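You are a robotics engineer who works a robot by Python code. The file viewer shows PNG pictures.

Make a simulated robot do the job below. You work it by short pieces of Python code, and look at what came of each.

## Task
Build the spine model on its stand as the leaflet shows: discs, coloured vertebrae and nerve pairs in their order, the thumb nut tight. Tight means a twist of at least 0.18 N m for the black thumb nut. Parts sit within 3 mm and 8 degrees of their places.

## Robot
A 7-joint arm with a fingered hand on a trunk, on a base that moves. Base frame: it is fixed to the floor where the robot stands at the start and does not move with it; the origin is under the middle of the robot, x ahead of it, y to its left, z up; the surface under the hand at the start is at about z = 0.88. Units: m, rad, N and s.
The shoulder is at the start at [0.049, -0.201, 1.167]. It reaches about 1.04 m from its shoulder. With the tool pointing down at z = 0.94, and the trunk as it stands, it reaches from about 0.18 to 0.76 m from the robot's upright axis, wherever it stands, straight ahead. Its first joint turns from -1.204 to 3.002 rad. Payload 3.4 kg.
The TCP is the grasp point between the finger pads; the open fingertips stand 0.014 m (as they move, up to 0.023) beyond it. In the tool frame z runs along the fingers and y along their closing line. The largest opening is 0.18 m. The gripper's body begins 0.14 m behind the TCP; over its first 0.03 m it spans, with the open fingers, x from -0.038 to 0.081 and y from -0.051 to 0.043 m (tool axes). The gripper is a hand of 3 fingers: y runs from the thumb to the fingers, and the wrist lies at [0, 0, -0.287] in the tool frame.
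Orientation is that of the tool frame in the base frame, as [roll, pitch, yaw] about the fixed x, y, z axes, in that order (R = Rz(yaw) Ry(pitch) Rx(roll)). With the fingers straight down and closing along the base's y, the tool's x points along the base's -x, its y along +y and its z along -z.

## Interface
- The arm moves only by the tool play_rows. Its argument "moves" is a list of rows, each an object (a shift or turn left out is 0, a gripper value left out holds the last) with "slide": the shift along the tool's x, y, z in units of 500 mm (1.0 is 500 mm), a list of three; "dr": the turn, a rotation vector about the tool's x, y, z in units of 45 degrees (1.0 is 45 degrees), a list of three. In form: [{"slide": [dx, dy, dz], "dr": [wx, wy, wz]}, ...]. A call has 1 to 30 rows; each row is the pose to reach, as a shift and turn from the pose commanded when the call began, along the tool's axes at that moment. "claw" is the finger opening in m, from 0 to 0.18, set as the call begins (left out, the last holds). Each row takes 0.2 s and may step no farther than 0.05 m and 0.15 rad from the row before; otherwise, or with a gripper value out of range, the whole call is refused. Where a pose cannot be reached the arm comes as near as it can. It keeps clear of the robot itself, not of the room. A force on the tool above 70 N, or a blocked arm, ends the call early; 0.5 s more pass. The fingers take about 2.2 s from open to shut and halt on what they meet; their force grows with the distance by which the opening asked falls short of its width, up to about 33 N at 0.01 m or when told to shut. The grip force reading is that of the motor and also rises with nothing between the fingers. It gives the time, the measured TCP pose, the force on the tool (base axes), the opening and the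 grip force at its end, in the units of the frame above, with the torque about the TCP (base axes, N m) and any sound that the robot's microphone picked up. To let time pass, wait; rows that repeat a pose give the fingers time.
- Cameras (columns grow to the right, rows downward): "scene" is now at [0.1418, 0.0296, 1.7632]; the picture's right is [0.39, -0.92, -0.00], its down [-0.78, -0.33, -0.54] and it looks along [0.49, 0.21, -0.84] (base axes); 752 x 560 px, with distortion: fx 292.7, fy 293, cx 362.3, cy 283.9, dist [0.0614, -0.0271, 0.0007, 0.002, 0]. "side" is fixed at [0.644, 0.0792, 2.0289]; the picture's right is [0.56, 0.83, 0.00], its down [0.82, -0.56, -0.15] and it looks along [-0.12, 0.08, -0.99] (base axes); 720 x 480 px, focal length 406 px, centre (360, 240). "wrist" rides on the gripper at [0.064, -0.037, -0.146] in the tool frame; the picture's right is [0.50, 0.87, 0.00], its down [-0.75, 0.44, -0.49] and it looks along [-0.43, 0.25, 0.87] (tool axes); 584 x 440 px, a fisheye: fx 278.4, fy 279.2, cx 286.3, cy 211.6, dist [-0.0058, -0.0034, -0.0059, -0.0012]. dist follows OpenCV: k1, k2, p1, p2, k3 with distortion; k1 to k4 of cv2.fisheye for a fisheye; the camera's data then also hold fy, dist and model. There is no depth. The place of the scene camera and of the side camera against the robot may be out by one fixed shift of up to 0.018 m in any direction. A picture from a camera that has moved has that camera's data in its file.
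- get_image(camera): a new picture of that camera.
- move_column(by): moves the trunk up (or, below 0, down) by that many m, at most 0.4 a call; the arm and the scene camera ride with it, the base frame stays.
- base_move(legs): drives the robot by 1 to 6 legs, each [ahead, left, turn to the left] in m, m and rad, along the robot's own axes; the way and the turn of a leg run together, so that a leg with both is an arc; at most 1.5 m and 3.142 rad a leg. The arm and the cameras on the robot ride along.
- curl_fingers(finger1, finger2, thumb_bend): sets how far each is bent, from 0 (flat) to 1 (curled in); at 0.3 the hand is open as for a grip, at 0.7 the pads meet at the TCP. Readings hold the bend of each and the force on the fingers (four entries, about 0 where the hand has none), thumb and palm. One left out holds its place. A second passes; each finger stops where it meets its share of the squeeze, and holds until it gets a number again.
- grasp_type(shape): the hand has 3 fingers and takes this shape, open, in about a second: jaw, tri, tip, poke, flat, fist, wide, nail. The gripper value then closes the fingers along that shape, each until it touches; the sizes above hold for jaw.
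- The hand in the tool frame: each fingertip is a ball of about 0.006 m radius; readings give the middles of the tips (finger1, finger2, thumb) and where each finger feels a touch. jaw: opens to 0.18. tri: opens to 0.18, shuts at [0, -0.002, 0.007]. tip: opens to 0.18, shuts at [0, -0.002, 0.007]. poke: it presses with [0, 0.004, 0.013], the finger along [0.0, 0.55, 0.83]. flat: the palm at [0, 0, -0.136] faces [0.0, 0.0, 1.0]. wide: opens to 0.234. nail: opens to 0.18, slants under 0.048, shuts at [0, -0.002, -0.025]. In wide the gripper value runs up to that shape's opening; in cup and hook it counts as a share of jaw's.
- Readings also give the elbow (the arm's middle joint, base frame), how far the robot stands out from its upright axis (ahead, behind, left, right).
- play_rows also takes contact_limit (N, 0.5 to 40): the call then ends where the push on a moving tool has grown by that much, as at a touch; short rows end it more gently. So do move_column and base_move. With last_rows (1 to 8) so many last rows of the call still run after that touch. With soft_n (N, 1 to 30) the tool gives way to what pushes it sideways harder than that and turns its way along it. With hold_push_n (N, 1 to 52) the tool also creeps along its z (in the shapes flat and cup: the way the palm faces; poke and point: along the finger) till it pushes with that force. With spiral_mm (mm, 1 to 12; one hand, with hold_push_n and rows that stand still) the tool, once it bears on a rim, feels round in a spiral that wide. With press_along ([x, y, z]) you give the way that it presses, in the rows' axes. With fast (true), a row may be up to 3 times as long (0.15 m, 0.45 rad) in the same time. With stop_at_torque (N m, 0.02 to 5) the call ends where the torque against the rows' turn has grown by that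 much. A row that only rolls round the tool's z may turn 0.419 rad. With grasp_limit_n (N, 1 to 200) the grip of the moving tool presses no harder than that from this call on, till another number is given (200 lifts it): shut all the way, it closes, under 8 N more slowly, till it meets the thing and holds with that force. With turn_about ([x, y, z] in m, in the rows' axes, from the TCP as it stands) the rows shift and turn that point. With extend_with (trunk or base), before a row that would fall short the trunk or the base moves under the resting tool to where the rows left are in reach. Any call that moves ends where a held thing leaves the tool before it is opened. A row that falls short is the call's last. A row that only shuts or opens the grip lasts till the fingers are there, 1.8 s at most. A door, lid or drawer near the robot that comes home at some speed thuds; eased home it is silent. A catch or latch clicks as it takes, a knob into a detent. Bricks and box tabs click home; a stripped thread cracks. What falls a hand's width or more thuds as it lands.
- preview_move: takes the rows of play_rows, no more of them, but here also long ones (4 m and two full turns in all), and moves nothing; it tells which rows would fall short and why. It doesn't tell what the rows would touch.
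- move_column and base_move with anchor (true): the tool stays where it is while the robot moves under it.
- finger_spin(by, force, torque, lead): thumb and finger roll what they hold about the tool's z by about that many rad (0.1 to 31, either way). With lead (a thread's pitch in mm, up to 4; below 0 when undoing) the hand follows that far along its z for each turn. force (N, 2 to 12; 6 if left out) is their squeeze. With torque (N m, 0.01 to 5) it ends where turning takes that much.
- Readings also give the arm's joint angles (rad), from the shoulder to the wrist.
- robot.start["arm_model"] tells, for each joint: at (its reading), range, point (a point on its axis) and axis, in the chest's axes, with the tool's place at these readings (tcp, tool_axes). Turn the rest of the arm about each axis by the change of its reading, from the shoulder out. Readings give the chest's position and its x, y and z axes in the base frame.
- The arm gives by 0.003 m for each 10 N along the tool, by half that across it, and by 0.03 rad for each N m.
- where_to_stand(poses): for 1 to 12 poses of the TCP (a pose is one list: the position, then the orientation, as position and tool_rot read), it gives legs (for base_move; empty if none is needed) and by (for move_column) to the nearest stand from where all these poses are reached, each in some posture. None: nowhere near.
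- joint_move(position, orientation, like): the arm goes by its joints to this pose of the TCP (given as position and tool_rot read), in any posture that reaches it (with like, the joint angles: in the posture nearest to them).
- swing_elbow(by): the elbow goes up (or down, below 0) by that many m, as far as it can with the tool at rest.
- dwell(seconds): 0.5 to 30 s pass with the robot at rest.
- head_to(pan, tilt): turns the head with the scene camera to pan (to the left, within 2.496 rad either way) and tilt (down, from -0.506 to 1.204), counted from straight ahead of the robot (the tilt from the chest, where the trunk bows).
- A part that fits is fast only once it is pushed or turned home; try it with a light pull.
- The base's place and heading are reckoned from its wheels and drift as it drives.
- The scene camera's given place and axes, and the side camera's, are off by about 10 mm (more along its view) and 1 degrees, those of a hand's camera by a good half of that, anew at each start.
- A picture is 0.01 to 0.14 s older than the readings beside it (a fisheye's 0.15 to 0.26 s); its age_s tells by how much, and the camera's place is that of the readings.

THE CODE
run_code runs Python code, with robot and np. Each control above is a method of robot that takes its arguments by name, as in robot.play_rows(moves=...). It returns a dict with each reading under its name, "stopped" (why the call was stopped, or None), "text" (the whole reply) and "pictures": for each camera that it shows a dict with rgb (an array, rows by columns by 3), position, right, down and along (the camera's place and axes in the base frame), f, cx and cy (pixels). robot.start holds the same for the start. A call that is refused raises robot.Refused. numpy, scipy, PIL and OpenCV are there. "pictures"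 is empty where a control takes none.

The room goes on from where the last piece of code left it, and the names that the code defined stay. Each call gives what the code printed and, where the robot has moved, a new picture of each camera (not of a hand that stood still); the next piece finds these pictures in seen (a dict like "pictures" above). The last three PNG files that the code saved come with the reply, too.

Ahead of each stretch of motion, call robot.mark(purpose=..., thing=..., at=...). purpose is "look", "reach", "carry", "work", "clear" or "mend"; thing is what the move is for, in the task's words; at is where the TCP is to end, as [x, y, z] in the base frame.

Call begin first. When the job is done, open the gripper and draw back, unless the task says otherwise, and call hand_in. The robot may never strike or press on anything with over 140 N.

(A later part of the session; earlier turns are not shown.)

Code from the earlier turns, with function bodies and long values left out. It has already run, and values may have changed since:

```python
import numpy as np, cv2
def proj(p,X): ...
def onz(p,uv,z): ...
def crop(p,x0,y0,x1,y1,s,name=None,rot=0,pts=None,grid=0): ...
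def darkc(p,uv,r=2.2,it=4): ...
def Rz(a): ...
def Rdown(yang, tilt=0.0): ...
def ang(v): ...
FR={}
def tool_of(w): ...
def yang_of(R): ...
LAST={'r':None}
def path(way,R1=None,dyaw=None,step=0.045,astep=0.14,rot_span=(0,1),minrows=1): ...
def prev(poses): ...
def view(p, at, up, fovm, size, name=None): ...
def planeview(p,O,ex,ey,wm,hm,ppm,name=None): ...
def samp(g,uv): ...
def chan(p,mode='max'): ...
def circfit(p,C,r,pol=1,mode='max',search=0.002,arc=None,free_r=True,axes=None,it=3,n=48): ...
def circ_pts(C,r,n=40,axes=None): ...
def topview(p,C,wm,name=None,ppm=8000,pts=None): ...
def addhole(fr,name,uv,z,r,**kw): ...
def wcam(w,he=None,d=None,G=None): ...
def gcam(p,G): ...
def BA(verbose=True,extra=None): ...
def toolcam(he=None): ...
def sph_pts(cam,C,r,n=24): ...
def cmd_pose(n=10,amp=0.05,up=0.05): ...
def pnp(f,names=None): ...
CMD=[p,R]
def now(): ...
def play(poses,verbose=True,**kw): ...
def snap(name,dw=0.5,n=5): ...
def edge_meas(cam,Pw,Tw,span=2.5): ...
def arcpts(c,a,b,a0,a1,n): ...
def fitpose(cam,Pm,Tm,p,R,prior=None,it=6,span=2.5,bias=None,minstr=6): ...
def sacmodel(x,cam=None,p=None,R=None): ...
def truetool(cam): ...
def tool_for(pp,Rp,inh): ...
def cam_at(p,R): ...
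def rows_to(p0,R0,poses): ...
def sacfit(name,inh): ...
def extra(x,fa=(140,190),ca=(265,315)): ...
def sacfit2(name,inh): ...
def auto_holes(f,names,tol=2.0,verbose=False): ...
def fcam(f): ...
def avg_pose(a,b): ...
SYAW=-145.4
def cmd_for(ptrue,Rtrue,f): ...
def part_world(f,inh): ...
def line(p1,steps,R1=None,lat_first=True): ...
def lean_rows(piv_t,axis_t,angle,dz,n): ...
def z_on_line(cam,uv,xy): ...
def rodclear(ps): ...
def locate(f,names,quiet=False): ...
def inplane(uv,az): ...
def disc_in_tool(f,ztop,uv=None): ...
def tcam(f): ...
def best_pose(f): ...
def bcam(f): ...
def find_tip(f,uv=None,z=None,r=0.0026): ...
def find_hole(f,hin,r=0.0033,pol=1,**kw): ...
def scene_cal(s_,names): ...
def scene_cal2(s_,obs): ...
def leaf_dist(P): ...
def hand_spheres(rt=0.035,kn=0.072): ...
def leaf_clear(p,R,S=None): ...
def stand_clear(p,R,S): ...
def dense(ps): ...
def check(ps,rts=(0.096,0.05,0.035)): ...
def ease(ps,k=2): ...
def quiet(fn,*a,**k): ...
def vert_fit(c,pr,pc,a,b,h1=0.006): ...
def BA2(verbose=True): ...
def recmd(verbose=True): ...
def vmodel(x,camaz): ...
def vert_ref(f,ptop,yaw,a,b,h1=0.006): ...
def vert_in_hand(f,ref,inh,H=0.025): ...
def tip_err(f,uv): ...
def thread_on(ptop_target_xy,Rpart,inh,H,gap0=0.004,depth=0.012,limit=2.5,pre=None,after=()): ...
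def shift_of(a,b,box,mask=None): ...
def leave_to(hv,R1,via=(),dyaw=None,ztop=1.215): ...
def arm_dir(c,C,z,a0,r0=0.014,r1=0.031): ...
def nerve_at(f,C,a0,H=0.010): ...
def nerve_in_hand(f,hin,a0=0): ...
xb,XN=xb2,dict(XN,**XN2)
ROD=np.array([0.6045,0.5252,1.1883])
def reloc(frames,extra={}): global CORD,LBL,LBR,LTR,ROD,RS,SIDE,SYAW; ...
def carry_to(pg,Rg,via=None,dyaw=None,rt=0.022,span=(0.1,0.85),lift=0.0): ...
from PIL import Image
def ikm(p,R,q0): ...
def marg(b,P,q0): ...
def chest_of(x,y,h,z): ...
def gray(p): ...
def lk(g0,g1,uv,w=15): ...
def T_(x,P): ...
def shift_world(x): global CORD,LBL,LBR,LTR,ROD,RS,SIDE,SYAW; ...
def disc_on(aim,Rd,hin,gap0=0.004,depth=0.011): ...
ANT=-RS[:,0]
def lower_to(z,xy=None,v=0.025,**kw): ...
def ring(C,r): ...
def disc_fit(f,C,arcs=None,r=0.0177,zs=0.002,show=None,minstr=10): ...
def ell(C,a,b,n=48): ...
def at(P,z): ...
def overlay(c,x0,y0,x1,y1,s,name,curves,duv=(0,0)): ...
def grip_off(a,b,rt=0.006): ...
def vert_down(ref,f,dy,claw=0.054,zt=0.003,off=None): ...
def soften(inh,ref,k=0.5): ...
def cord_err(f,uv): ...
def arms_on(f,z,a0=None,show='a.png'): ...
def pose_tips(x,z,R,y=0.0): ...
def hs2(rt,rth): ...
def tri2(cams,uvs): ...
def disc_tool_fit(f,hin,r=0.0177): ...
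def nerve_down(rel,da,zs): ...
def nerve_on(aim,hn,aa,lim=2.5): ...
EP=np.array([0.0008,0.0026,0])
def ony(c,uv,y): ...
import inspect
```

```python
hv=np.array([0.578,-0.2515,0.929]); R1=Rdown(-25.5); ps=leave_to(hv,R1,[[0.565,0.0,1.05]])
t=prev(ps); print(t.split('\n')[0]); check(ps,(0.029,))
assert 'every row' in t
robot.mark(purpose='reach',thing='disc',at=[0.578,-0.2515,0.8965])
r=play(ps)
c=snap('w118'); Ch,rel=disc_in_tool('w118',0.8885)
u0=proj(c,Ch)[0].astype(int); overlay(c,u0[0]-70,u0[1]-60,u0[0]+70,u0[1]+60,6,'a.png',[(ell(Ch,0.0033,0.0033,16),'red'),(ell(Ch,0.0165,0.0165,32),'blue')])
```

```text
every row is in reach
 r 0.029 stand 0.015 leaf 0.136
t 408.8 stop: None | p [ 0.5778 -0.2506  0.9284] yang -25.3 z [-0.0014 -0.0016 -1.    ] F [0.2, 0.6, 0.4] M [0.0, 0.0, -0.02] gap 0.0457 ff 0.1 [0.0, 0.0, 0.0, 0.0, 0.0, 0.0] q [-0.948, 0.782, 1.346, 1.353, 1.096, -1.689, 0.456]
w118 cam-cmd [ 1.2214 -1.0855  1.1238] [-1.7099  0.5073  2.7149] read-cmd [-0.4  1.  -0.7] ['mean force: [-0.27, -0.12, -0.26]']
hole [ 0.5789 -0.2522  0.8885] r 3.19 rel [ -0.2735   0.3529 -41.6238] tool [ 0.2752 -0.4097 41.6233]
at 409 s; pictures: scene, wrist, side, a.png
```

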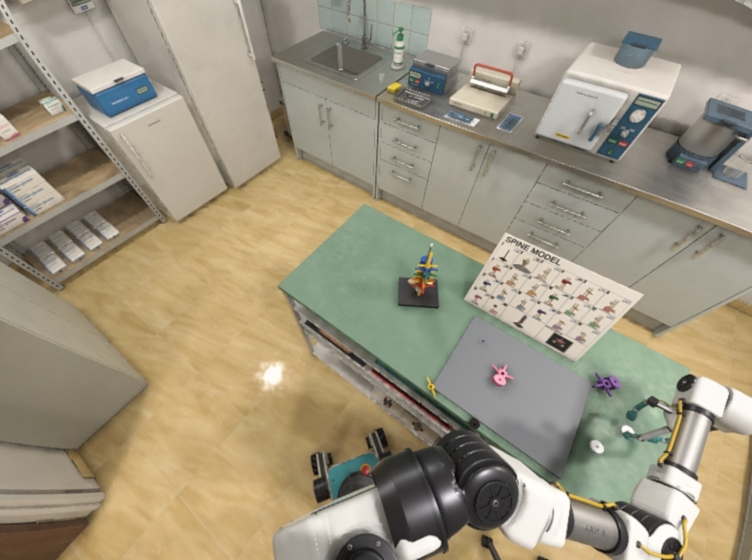

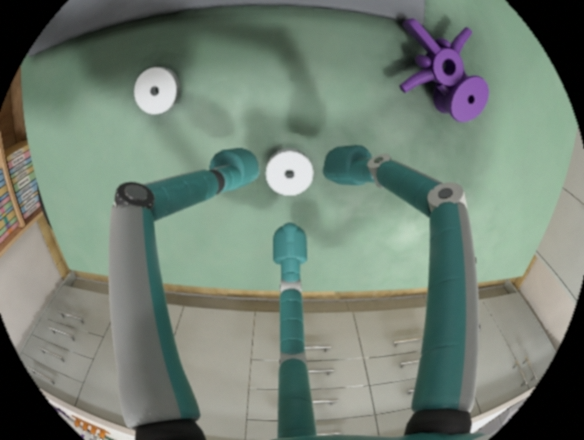

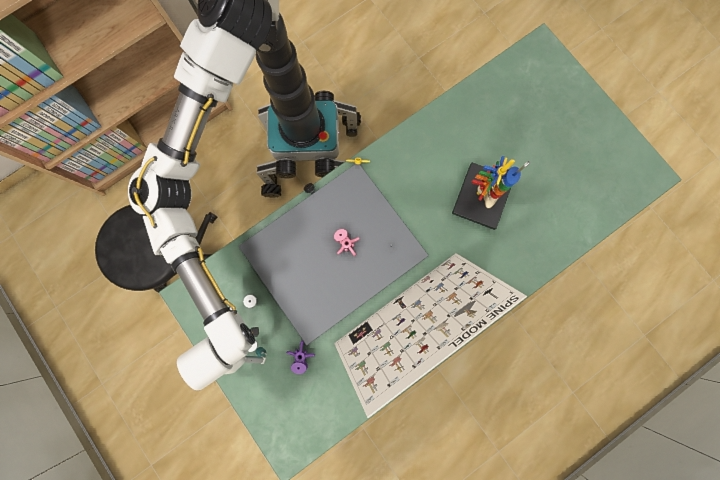

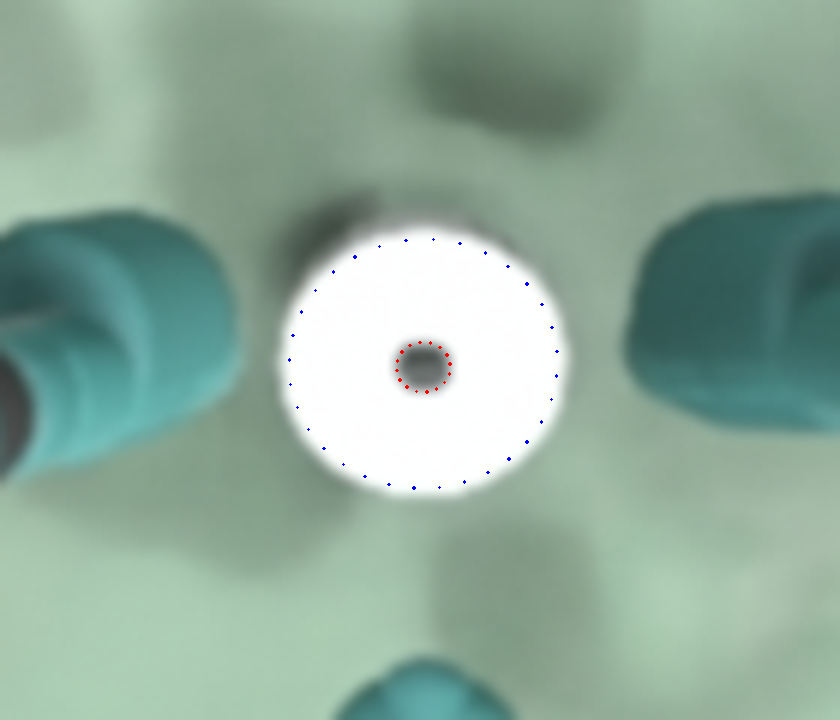

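```python
g=now()[0]+np.r_[rel[:2]*0.5,0]; D=now()[0][2]-0.8965
r=play(line(g,list(D*np.array([0.3,0.35,0.23,0.12]))),claw=0.049)
r=play([now()]*5,hold_push_n=4)
r=play([now()]*3,claw=0,grasp_limit_n=5,hold_push_n=4)
ff=r['finger forces']
if min(ff[0],ff[1],ff[4])<2: r=play([now()]*3,hold_push_n=4)
c=snap('w119',0); hin=find_hole('w119',[0,0,0.0069])
```

```text
t 410.5 stop: None | p [ 0.5781 -0.2504  0.8956] yang -25.3 z [-0.0005  0.0003 -1.    ] F [0.5, 0.1, 0.4] M [-0.02, -0.01, -0.02] gap 0.048 ff 0.1 [0.0, 0.0, 0.0, 0.1, 0.0, 0.1] q [-0.909, 0.775, 1.278, 1.309, 1.077, -1.627, 0.438]
t 411.7 stop: None | p [ 0.5786 -0.2502  0.8946] yang -25.3 z [-0.0005  0.0003 -1.    ] F [-0.5, 0.3, 5.1] M [0.03, 0.04, 0.0] gap 0.0487 ff 0.1 [1.9, 0.9, 0.0, 0.0, 2.0, 0.1] q [-0.906, 0.777, 1.272, 1.299, 1.077, -1.62, 0.433]
   > mean force: [-0.04, 0.3, 2.5]
   > touch: [[0.0267, 0.0156, 0.0144], [-0.0264, 0.0153, 0.0141], [0.0003, -0.033, 0.0142]]
   cmd now [ 0.578  -0.2512  0.8924] moved by [ 0.1634  0.1226 -4.0872] [-0.2622 -0.182   0.0544] fit 0.93
t 412.9 stop: None | p [ 0.5788 -0.2504  0.8944] yang -25.3 z [-0.0005  0.0003 -1.    ] F [0.0, 0.2, 5.7] M [-0.01, -0.06, -0.04] gap 0.032 ff 4.7 [5.9, 5.3, 0.0, 0.0, 3.7, 0.0] q [-0.904, 0.778, 1.271, 1.295, 1.077, -1.62, 0.431]
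   > mean force: [-0.29, 0.58, 4.88]
   > touch: [[0.0171, 0.0097, 0.011], [-0.017, 0.0099, 0.0104], [-0.0001, -0.0164, 0.0075]]
   cmd now [ 0.5778 -0.2512  0.8916] moved by [-0.1909 -0.0308 -0.7666] [0.1086 0.0847 0.0257] fit 0.88
w119 cam-cmd [ 0.6784 -0.2762  3.3464] [-1.083  -0.0564  3.9304] read-cmd [0.9642 0.8318 2.7538] ['mean force: [-0.29, 0.58, 4.88]']
hole in tool [1.0237 0.1293 6.9   ] r 3.32 e 0.05
at 413 s; pictures: scene, wrist, side
```

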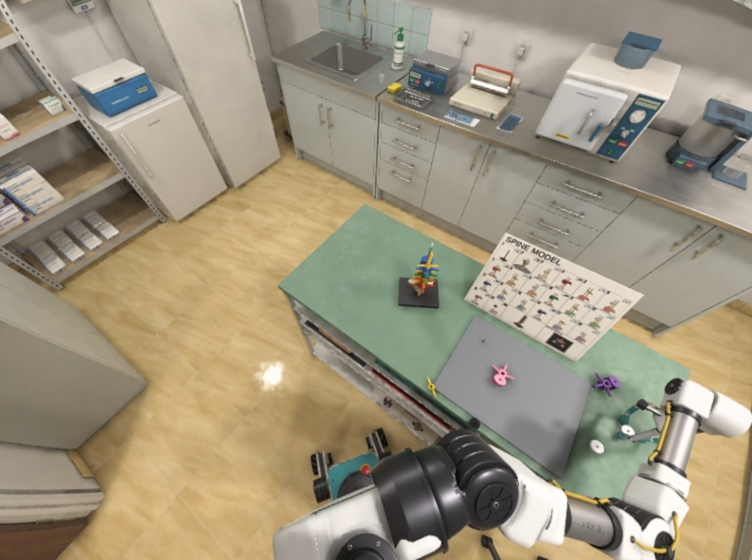

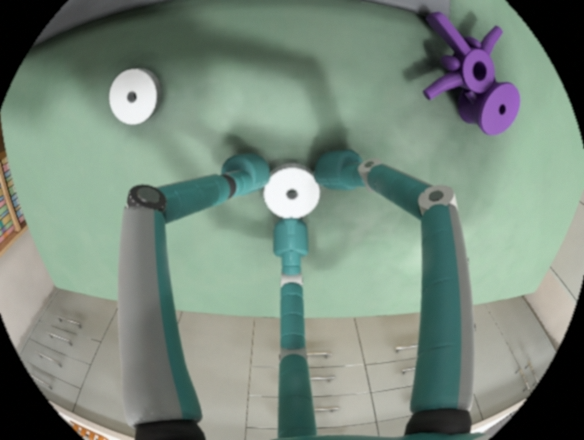

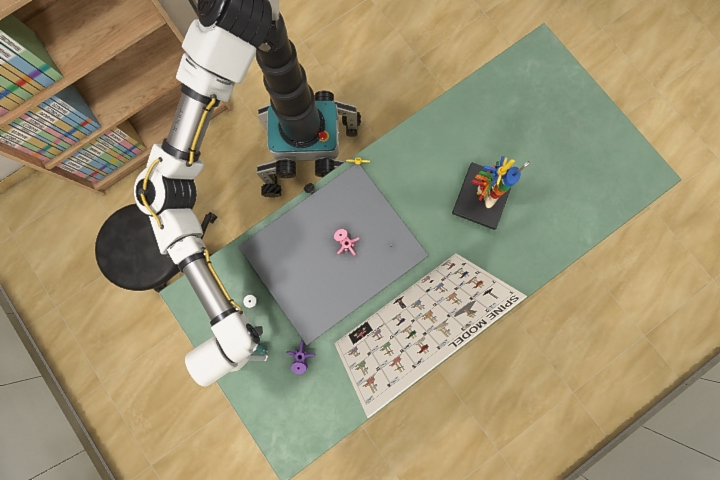

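```python
Rd=Rdown(SYAW+120); pg=ROD+[0,0,0.0205]-Rd@hin
p0=now()[0]
ps=[(p0+[0,0,0.006],now()[1]),(p0+[0,0,0.016],now()[1])]
keepc=now(); CMD[0]=ps[-1][0]
ps+=carry_to(pg+[0,-0.024,0],Rd,[p0+[0,0.004,0.05],[0.565,0.0,1.06],[0.59,0.36,1.21]])
CMD[0],CMD[1]=keepc
print(len(ps),prev(ps).split('\n')[0])
robot.mark(purpose='carry',thing='disc',at=[float(v) for v in (ROD[0],ROD[1],1.1145)])
r=play(ps)
c=snap('w120'); hin=find_hole('w120',hin)
ut=proj(c,ROD)[0]; print(ut)
u0=ut.astype(int); overlay(c,u0[0]-60,u0[1]-50,u0[0]+60,u0[1]+60,8,'a.png',[([ROD],'red')])
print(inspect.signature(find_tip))
```

```text
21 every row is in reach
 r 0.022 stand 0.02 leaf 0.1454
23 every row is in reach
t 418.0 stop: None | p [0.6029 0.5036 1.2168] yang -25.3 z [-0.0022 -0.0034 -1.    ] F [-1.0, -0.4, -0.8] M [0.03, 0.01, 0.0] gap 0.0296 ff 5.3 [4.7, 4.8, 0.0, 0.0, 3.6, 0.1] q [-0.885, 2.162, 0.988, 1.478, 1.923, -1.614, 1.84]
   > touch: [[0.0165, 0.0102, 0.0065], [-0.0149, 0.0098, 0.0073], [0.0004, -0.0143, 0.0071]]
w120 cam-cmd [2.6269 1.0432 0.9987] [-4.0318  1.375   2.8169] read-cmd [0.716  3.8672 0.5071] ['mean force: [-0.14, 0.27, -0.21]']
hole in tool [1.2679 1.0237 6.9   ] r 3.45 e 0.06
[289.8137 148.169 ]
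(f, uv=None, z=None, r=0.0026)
at 419 s; pictures: scene, wrist, side, a.png
```

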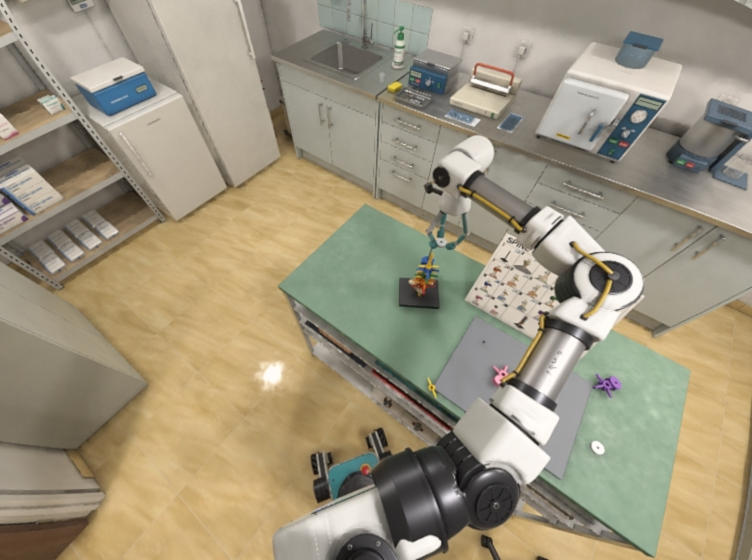

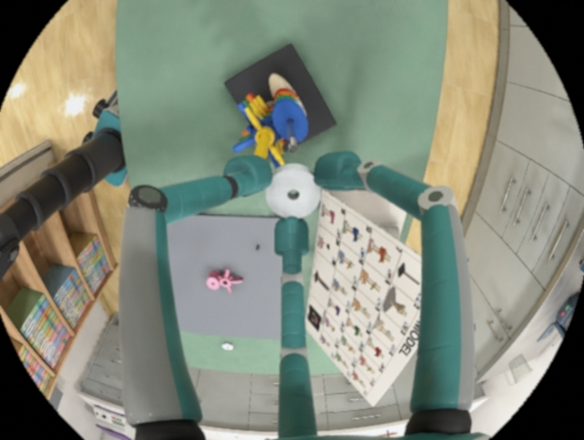

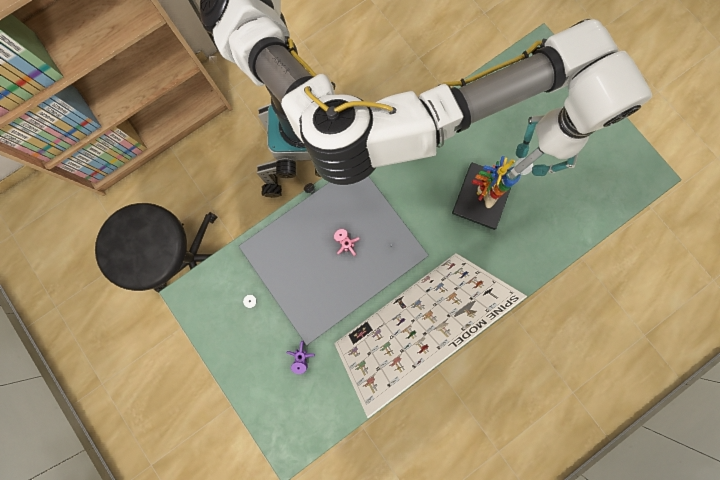

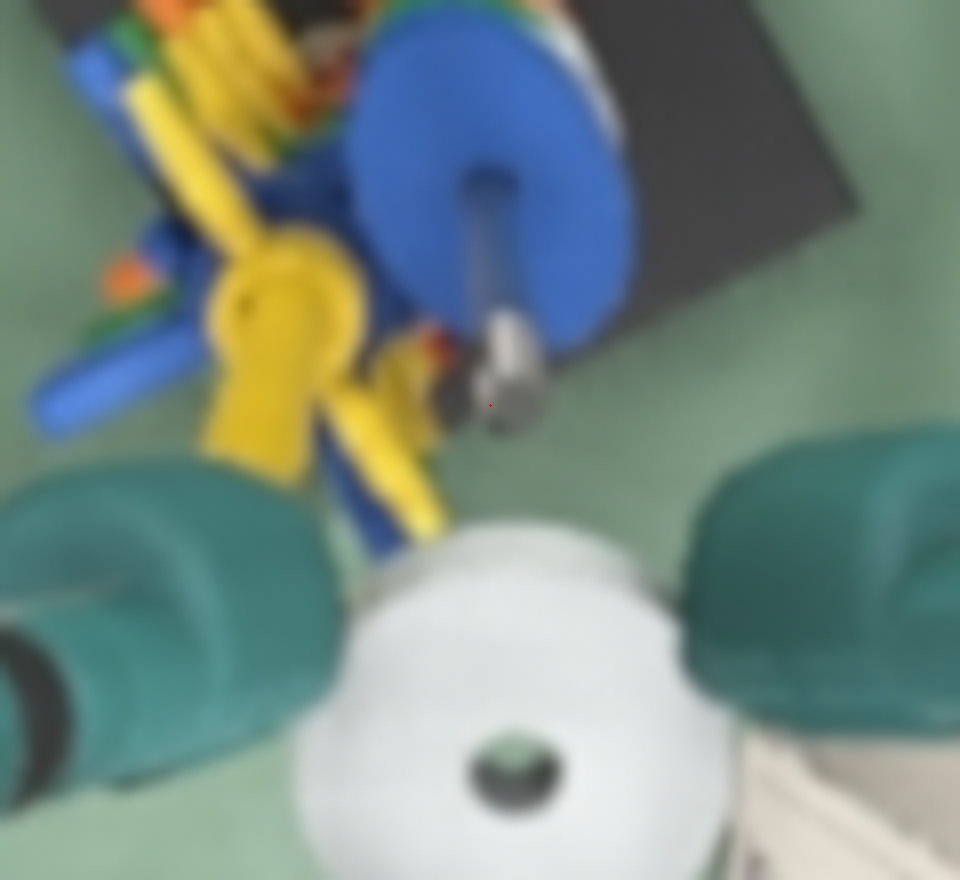

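```python
e=tip_err('w120',(u0[0]-60+511/8-0.5,u0[1]-50+398/8-0.5))
ims=[]
for f in ('w119','w120','w100'):
    q=tcam(f); ims.append(np.array(Image.fromarray(q['rgb'][150:240,245:340].astype('uint8')).resize((570,540),Image.BICUBIC)))
Image.fromarray(np.hstack(ims)).save('a.png')
```

```text
tip seen, in commanded coordinates, minus ROD [-0.9963  0.0628  0.    ]
at 419 s; pictures: a.png
```

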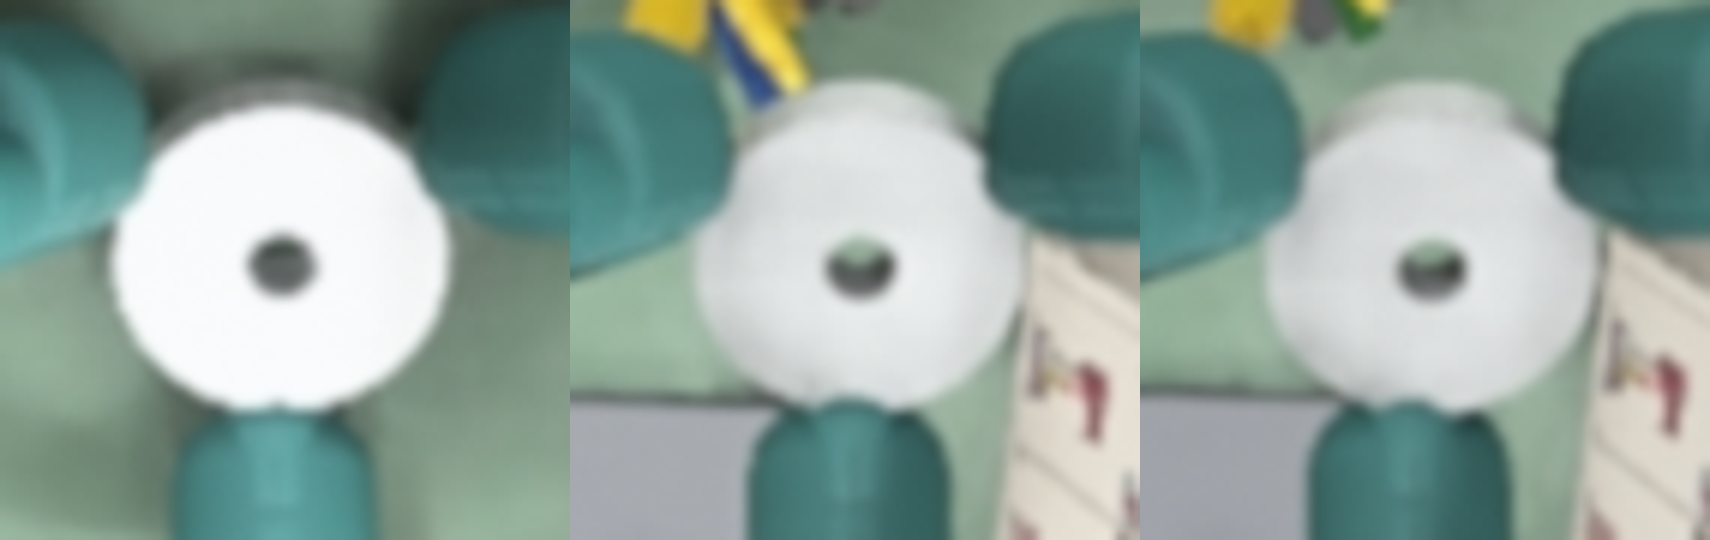

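```python
ims=[]
for f in ('w100','w120'):
    c=wcam(FR[f]['pics']['wrist']); p,R=tool_of(FR[f]['pics']['wrist'])
    print(f,FR[f]['cmd'][0],'cam',p,'read',FR[f]['r']['position'] if 'r' in FR[f] else list(FR[f].keys()))
    ims.append(np.array(Image.fromarray(c['rgb'][120:170,265:315].astype('uint8')).resize((600,600),Image.BICUBIC)))
Image.fromarray(np.hstack(ims)).save('a.png')
for f in ('w101','w102','w108','w109','w110'):
    p,R=tool_of(FR[f]['pics']['wrist']); print(f,FR[f]['cmd'][0],'cam',p)
print(find_hole('w100',hin))
```

```text
w100 [0.6012 0.4998 1.2153] cam [0.6009 0.4982 1.216 ] read [0.6009, 0.499, 1.2157]
w120 [0.6023 0.4998 1.2153] cam [0.6049 0.5009 1.2163] read [0.603, 0.5037, 1.2158]
w101 [0.6017 0.5269 1.1913] cam [0.6018 0.5251 1.1903]
w102 [0.602  0.5271 1.0791] cam [0.6012 0.5249 1.0803]
w108 [0.6    0.526  1.2058] cam [0.6003 0.5247 1.2061]
w109 [0.6    0.526  1.1658] cam [0.6002 0.5232 1.1662]
w110 [0.6001 0.5261 1.0985] cam [0.5997 0.5226 1.0988]
hole in tool [1.0427 1.3044 6.9   ] r 3.40 e 0.10
[0.001  0.0013 0.0069]
at 419 s; pictures: a.png
```

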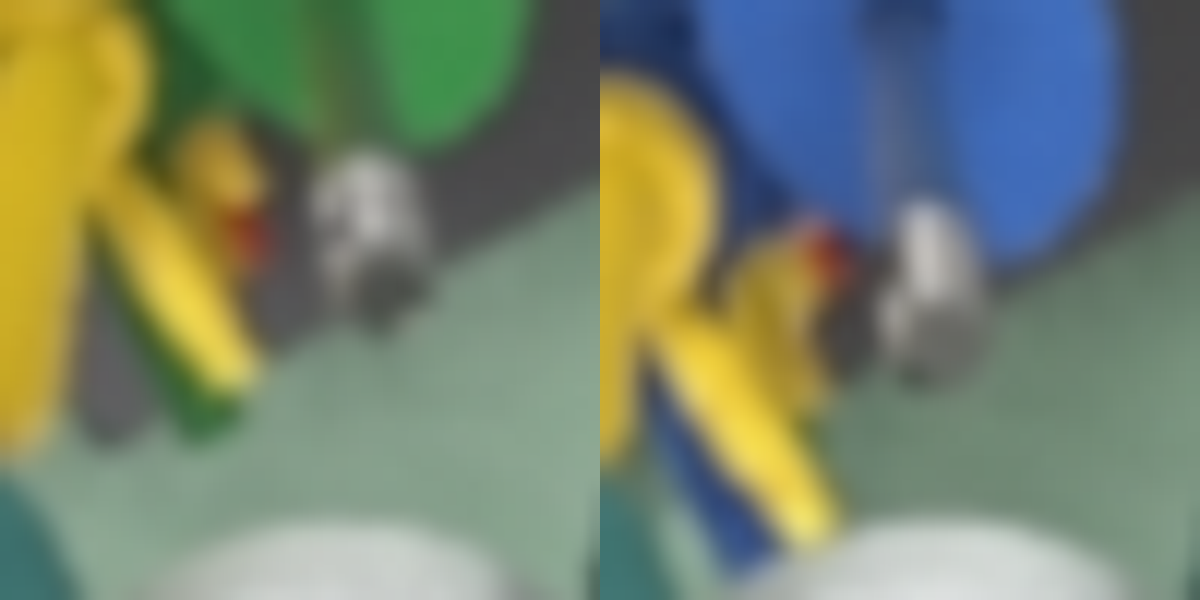

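```python
aim=ROD+0.55*e+0.4*np.r_[EP[:2],0]; print((aim-ROD)*1e3)
r=disc_on(aim,Rd,hin)
c=snap('w121',0)
crop(c,235,125,350,240,8,'a.png')
```

```text
[-0.228   1.0746  0.    ]
t 422.1 stop: stopped in row 6: the force on the tool changed by as much as was asked; the commanded pose now lies on the row's line, as far along as the tool got | p [0.6    0.5253 1.2036] yang -25.3 z [-0.0014 -0.0016 -1.    ] F [0.8, 1.2, -0.1] M [-0.01, -0.01, 0.0] gap 0.0299 ff 4.7 [5.6, 5.0, 0.0, 0.0, 3.7, 0.1] q [-0.887, 2.227, 0.922, 1.442, 1.967, -1.548, 1.833]
   > touch: [[0.0158, 0.0096, 0.0068], [-0.0137, 0.01, 0.0068], [0.0003, -0.0155, 0.0064]]
   > stopped in row 6: the force on the tool changed by as much as was asked; the commanded pose now lies on the row's line, as far along as the tool got
   cmd now [0.6014 0.525  1.202 ] moved by [ 0.2839 -0.0625 10.7111] [ 0.2322 -0.0467  0.011 ] fit 0.92
w121 cam-cmd [ 0.1377 -2.3924  0.863 ] [-2.6185  1.7637  2.8709] read-cmd [-1.4276  0.2906  1.596 ] []
at 422 s; pictures: scene, wrist, side, a.png
```

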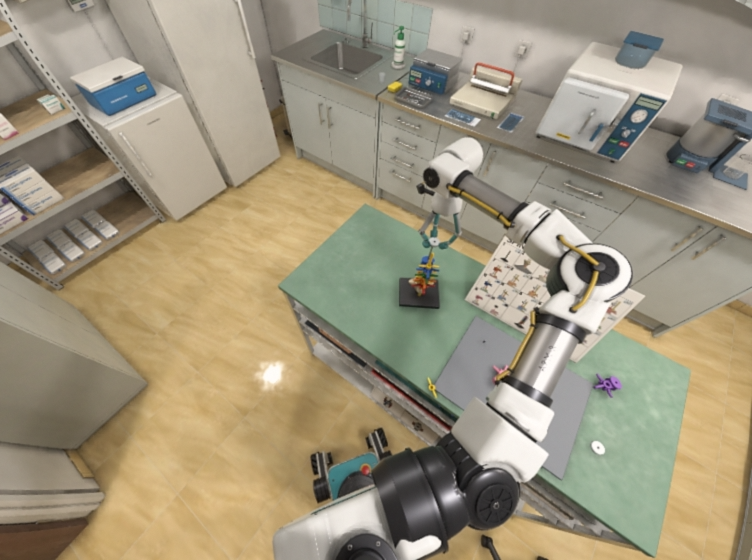

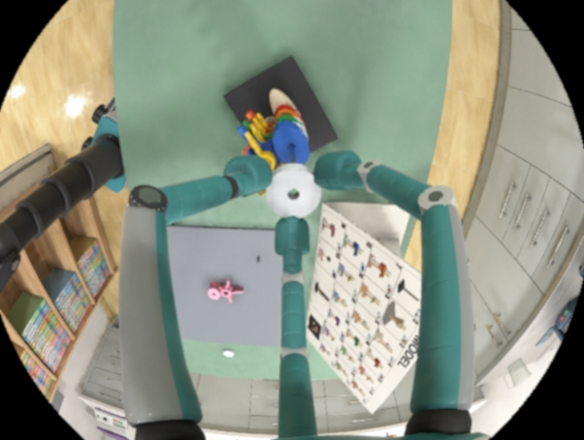

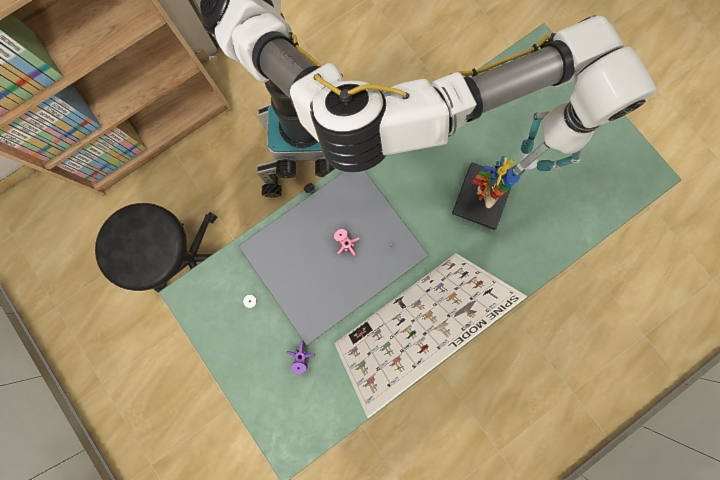

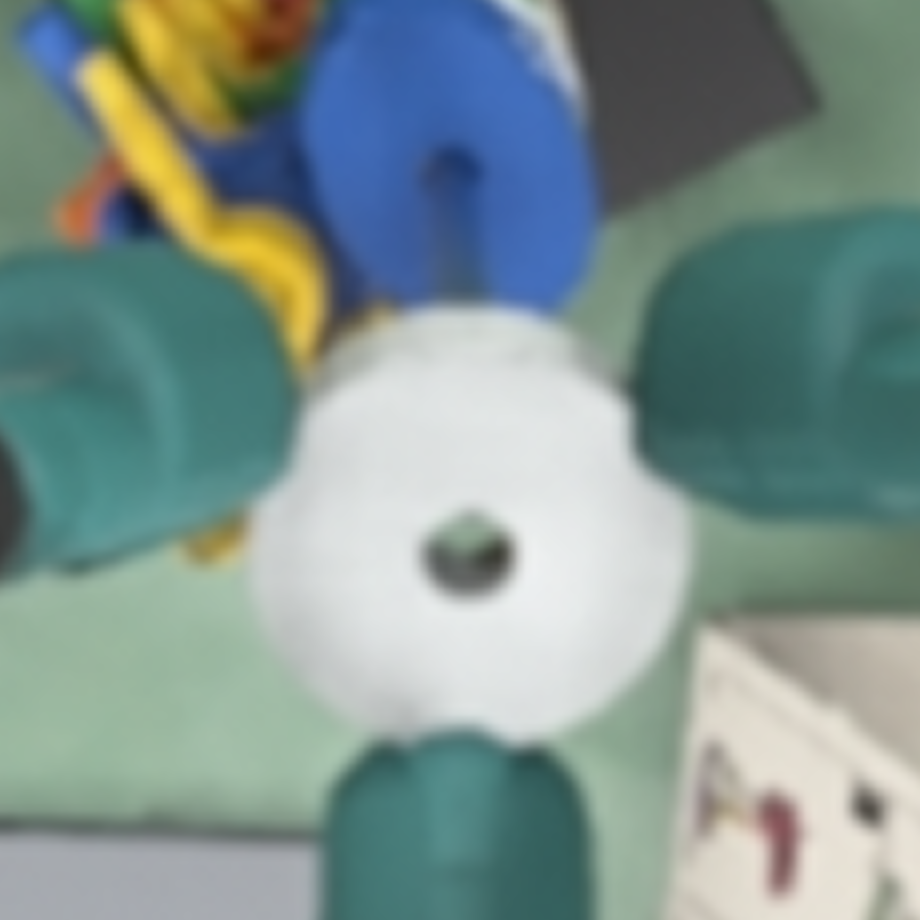

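```python
import cv2
def track(f1,f2,pts,win=21):
    a=cv2.cvtColor(FR[f1]['pics']['wrist']['rgb'].astype('uint8'),cv2.COLOR_RGB2GRAY); b=cv2.cvtColor(FR[f2]['pics']['wrist']['rgb'].astype('uint8'),cv2.COLOR_RGB2GRAY)
    return a,b
res={}
for f,uv in (('w120',(229+491/8,98+190/8)),('w121',(235+452/8-0.5,125+175/8-0.5))):
    c=wcam(FR[f]['pics']['wrist']); pt,Rt=tool_of(FR[f]['pics']['wrist'])
    C=onz(c,uv,1.0985)
    rr=vert_ref(f,C,SYAW,0.015,0.022)
    res[f]=(rr['p']-pt,C-pt); print(f,(rr['p']-pt)*1e3,(C-pt)*1e3)
c=wcam(FR['w120']['pics']['wrist']); pt,Rt=tool_of(FR['w120']['pics']['wrist'])
tip=onz(c,(293.2-0.5,148.2-0.5),ROD[2])-pt; print('tip rel',tip*1e3)
h2=find_hole('w121',hin)
for k in (0,1): print('tip - hole now',((tip+res['w121'][k]-res['w120'][k])-Rd@h2)[:2]*1e3)
```

```text
ref [0.6047 0.5253 1.0985] yaw -145.3 a b ro h1 [15.8179 21.9604 13.7352 16.3917] res 0.14 64
w120 [  -0.2071   24.396  -117.7916] [   0.3688   23.9778 -117.7916]
ref [0.6039 0.526  1.0985] yaw -146.0 a b ro h1 [15.7945 21.605  13.1461 11.9864] res 0.12 58
w121 [   2.3789    3.3748 -104.367 ] [   2.4077    3.1722 -104.367 ]
tip rel [ -0.1984  24.3029 -28.3987]
hole in tool [1.41   1.0114 6.9   ] r 3.48 e 0.07
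tip - hole now [0.8677 2.4443]
tip - hole now [0.3206 2.6599]
at 422 s; pictures: none, as the robot has not moved
```

```python
p0=now()[0]; pn=np.array([p0[0]+0.0005,p0[1]+0.0022,1.2055])
robot.mark(purpose='mend',thing='disc',at=[float(pn[0]),float(pn[1]),1.191])
r=play([(np.r_[p0[:2]+0.3*(pn-p0)[:2],1.2055],Rd),(pn,Rd)],verbose=False)
r=play(line(pn,[0.0015]*10),contact_limit=1.8)
c=snap('w122',0)
crop(c,235,125,350,240,8,'a.png')
```

```text
t 425.4 stop: None | p [0.602  0.5272 1.1912] yang -25.3 z [-0.0014 -0.0016 -1.    ] F [0.5, -0.3, -0.6] M [0.02, 0.0, 0.03] gap 0.0299 ff 4.9 [5.1, 5.4, 0.0, 0.1, 3.7, 0.1] q [-0.902, 2.229, 0.913, 1.443, 1.963, -1.525, 1.833]
   > touch: [[0.0149, 0.011, 0.007], [-0.0147, 0.0102, 0.0068], [-0.0001, -0.0155, 0.007]]
w122 cam-cmd [ 1.5388 -2.1397  0.0953] [-5.4268  1.4775  2.4147] read-cmd [ 0.0724 -0.0094  0.7   ] []
at 425 s; pictures: scene, wrist, side, a.png
```

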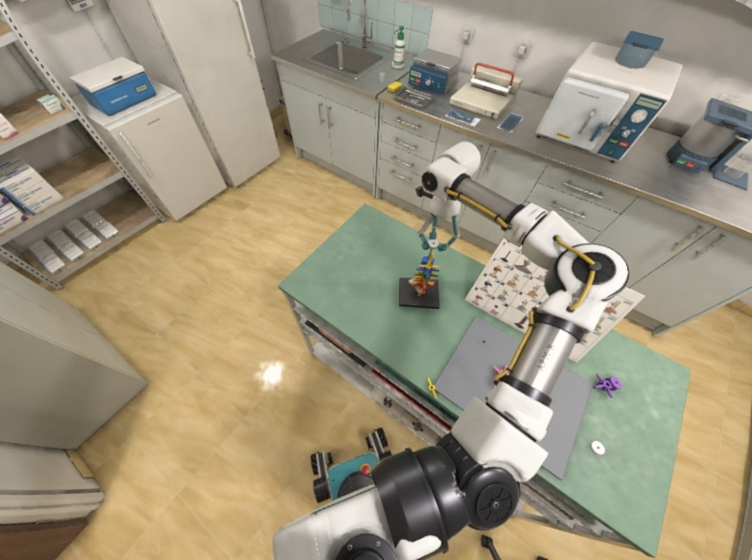

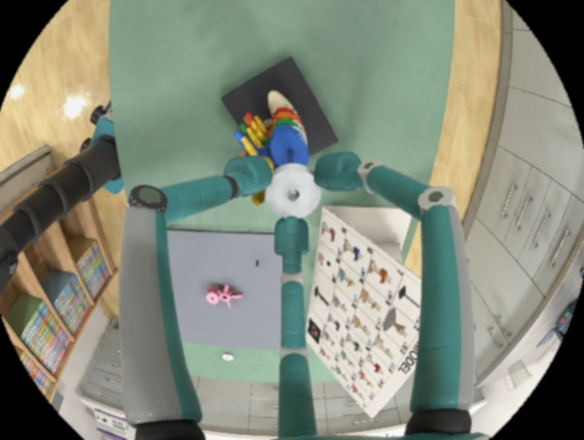

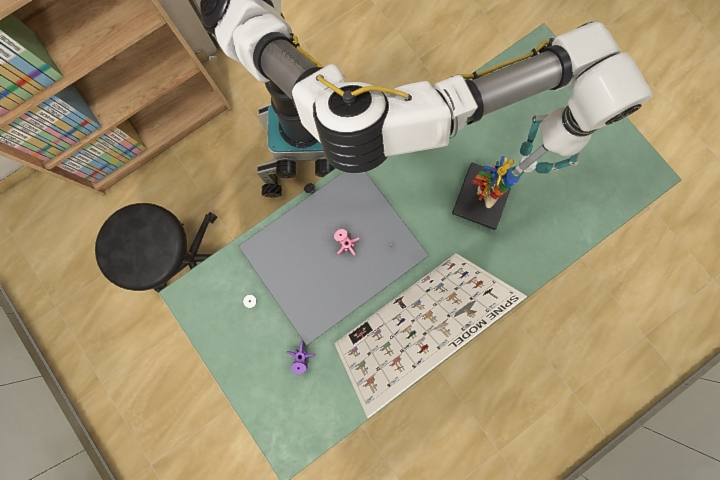

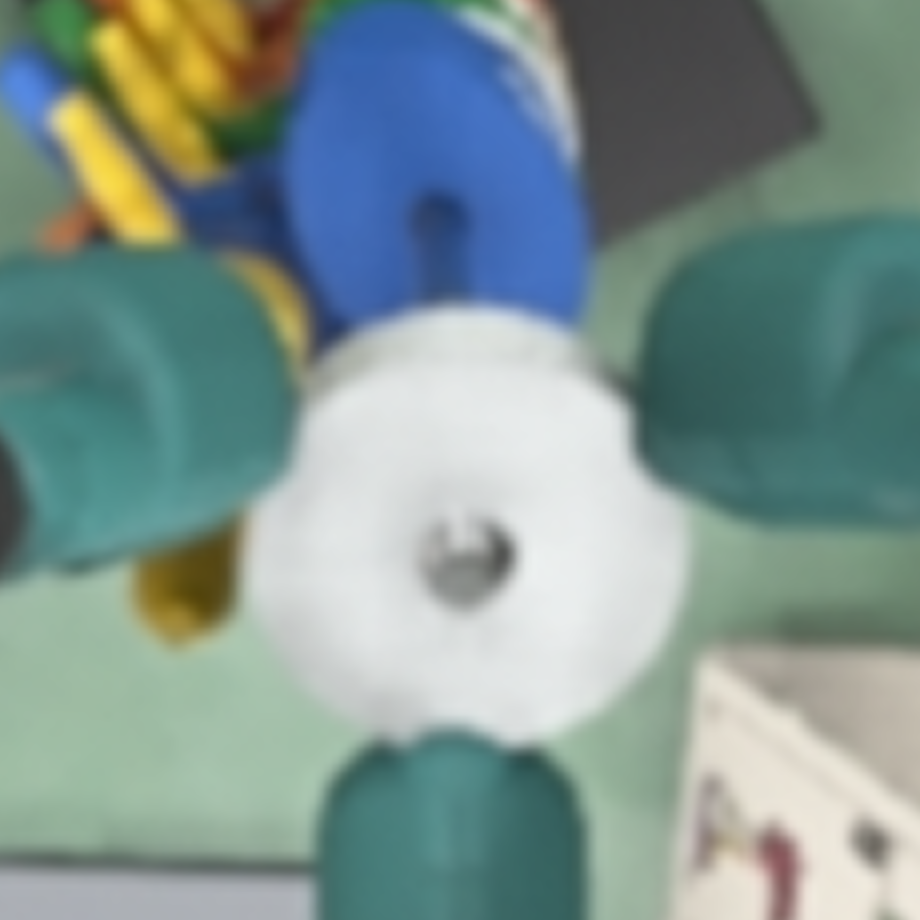

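```python
robot.mark(purpose='carry',thing='disc',at=[0.602,0.527,1.1145])
r=lower_to(1.1225,now()[0]+ANT*0.0003-[0.0003,0,0])
r=play(line(now()[0],[0.0014]*9),contact_limit=2.5)
c=snap('w123',0)
```

```text
t 426.7 stop: None | p [0.6012 0.5271 1.123 ] yang -25.3 z [-0.0022 -0.0034 -1.    ] F [0.2, 0.0, -1.2] M [0.02, 0.0, 0.0] gap 0.0299 ff 5.0 [5.0, 5.3, 0.1, 0.0, 3.9, 0.0] q [-0.948, 2.225, 0.813, 1.497, 1.951, -1.372, 1.845]
   > touch: [[0.0145, 0.0104, 0.0075], [-0.0144, 0.0099, 0.0072], [-0.0002, -0.0153, 0.0073]]
t 429.2 stop: stopped in row 9: the force on the tool changed by as much as was asked; the commanded pose now lies on the row's line, as far along as the tool got | p [0.6005 0.5276 1.1138] yang -25.3 z [-0.0022 -0.0034 -1.    ] F [0.2, 0.3, 0.8] M [0.03, 0.0, 0.0] gap 0.0299 ff 5.1 [5.5, 5.6, 0.0, 0.1, 3.7, 0.0] q [-0.918, 2.251, 0.735, 1.501, 1.99, -1.319, 1.833]
   > touch: [[0.0148, 0.0105, 0.0066], [-0.015, 0.0093, 0.0069], [0.0, -0.0149, 0.0078]]
   > stopped in row 9: the force on the tool changed by as much as was asked; the commanded pose now lies on the row's line, as far along as the tool got
   cmd now [0.6016 0.5274 1.1125] moved by [-0.2292  0.052   2.5701] [ 0.083   0.317  -0.1311] fit 0.92
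w123 cam-cmd [ 0.1452 -1.4767  0.5397] [-4.2754 -0.0083  3.2674] read-cmd [-1.1456  0.1687  1.3299] []
at 429 s; pictures: scene, wrist, side
```

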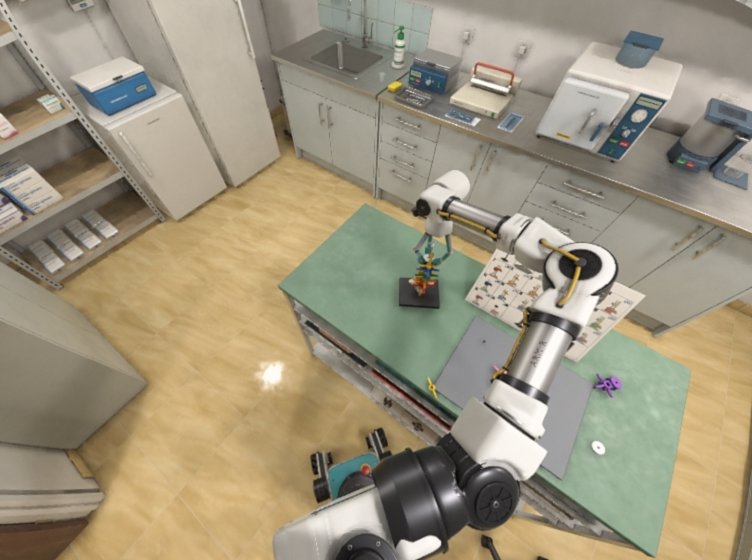

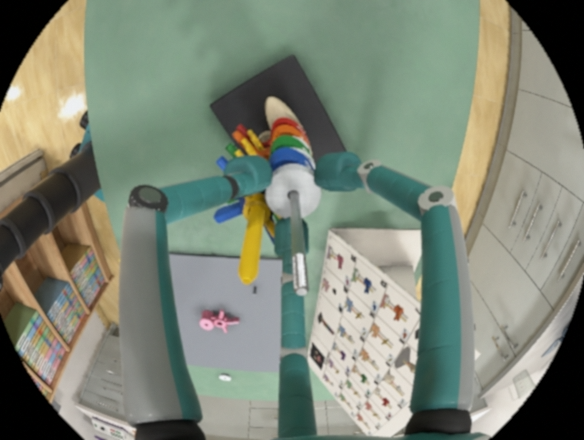

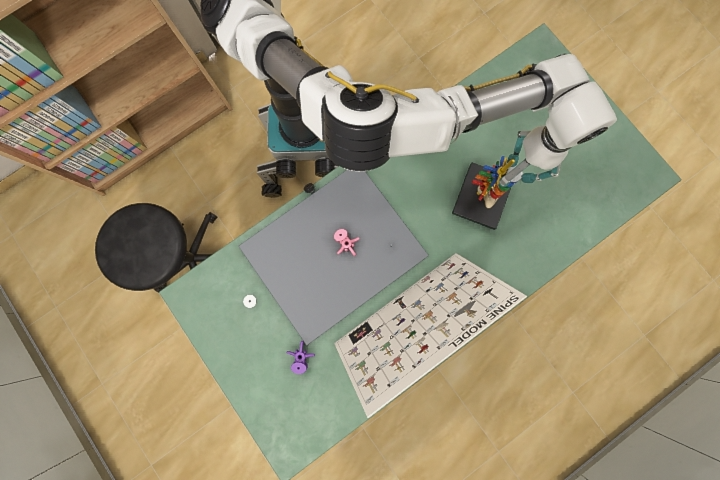

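```python
robot.mark(purpose='clear',thing='disc',at=[float(v) for v in now()[0]+[0,0,0.002]])
r=play([(now()[0]+[0,0,0.0012],now()[1]),(now()[0]+[0,0,0.002],now()[1])],claw=0.042)
c=snap('w124',0)
c=wcam(FR['w118']['pics']['wrist'])
C=onz(c,darkc(c,(470,99),5,it=6),0.906); Cc=onz(c,darkc(c,(449,67),7,it=6),0.900); print(C,Cc,ang(Cc-C),np.linalg.norm((Cc-C)[:2]))
refp=vert_ref('w118',C,ang(Cc-C),0.015,0.021)
crop(c,390,10,510,130,8,'a.png',pts=proj(c,refp['p']+refp['P']@Rz(refp['x'][2]).T))
```

```text
t 430.1 stop: None | p [0.6004 0.5266 1.116 ] yang -25.3 z [-0.0014 -0.0016 -1.    ] F [-0.2, 0.2, -0.6] M [-0.05, 0.01, 0.0] gap 0.0397 ff 0.0 [0.0, 0.0, 0.1, 0.1, 0.0, 0.0] q [-0.916, 2.251, 0.735, 1.503, 1.99, -1.323, 1.833]
w124 cam-cmd [-0.9017 -1.7726  0.4748] [-2.2292  2.124   4.1557] read-cmd [-1.2456 -0.8313  1.5299] []
[ 0.7022 -0.1728  0.906 ] [ 0.6819 -0.1546  0.9   ] 138.13773989214306 0.027269270467943425
ref [ 0.702  -0.1726  0.906 ] yaw 141.2 a b ro h1 [14.1727 20.255  13.3561  2.7575] res 0.16 117
at 430 s; pictures: scene, wrist, side, a.png
```

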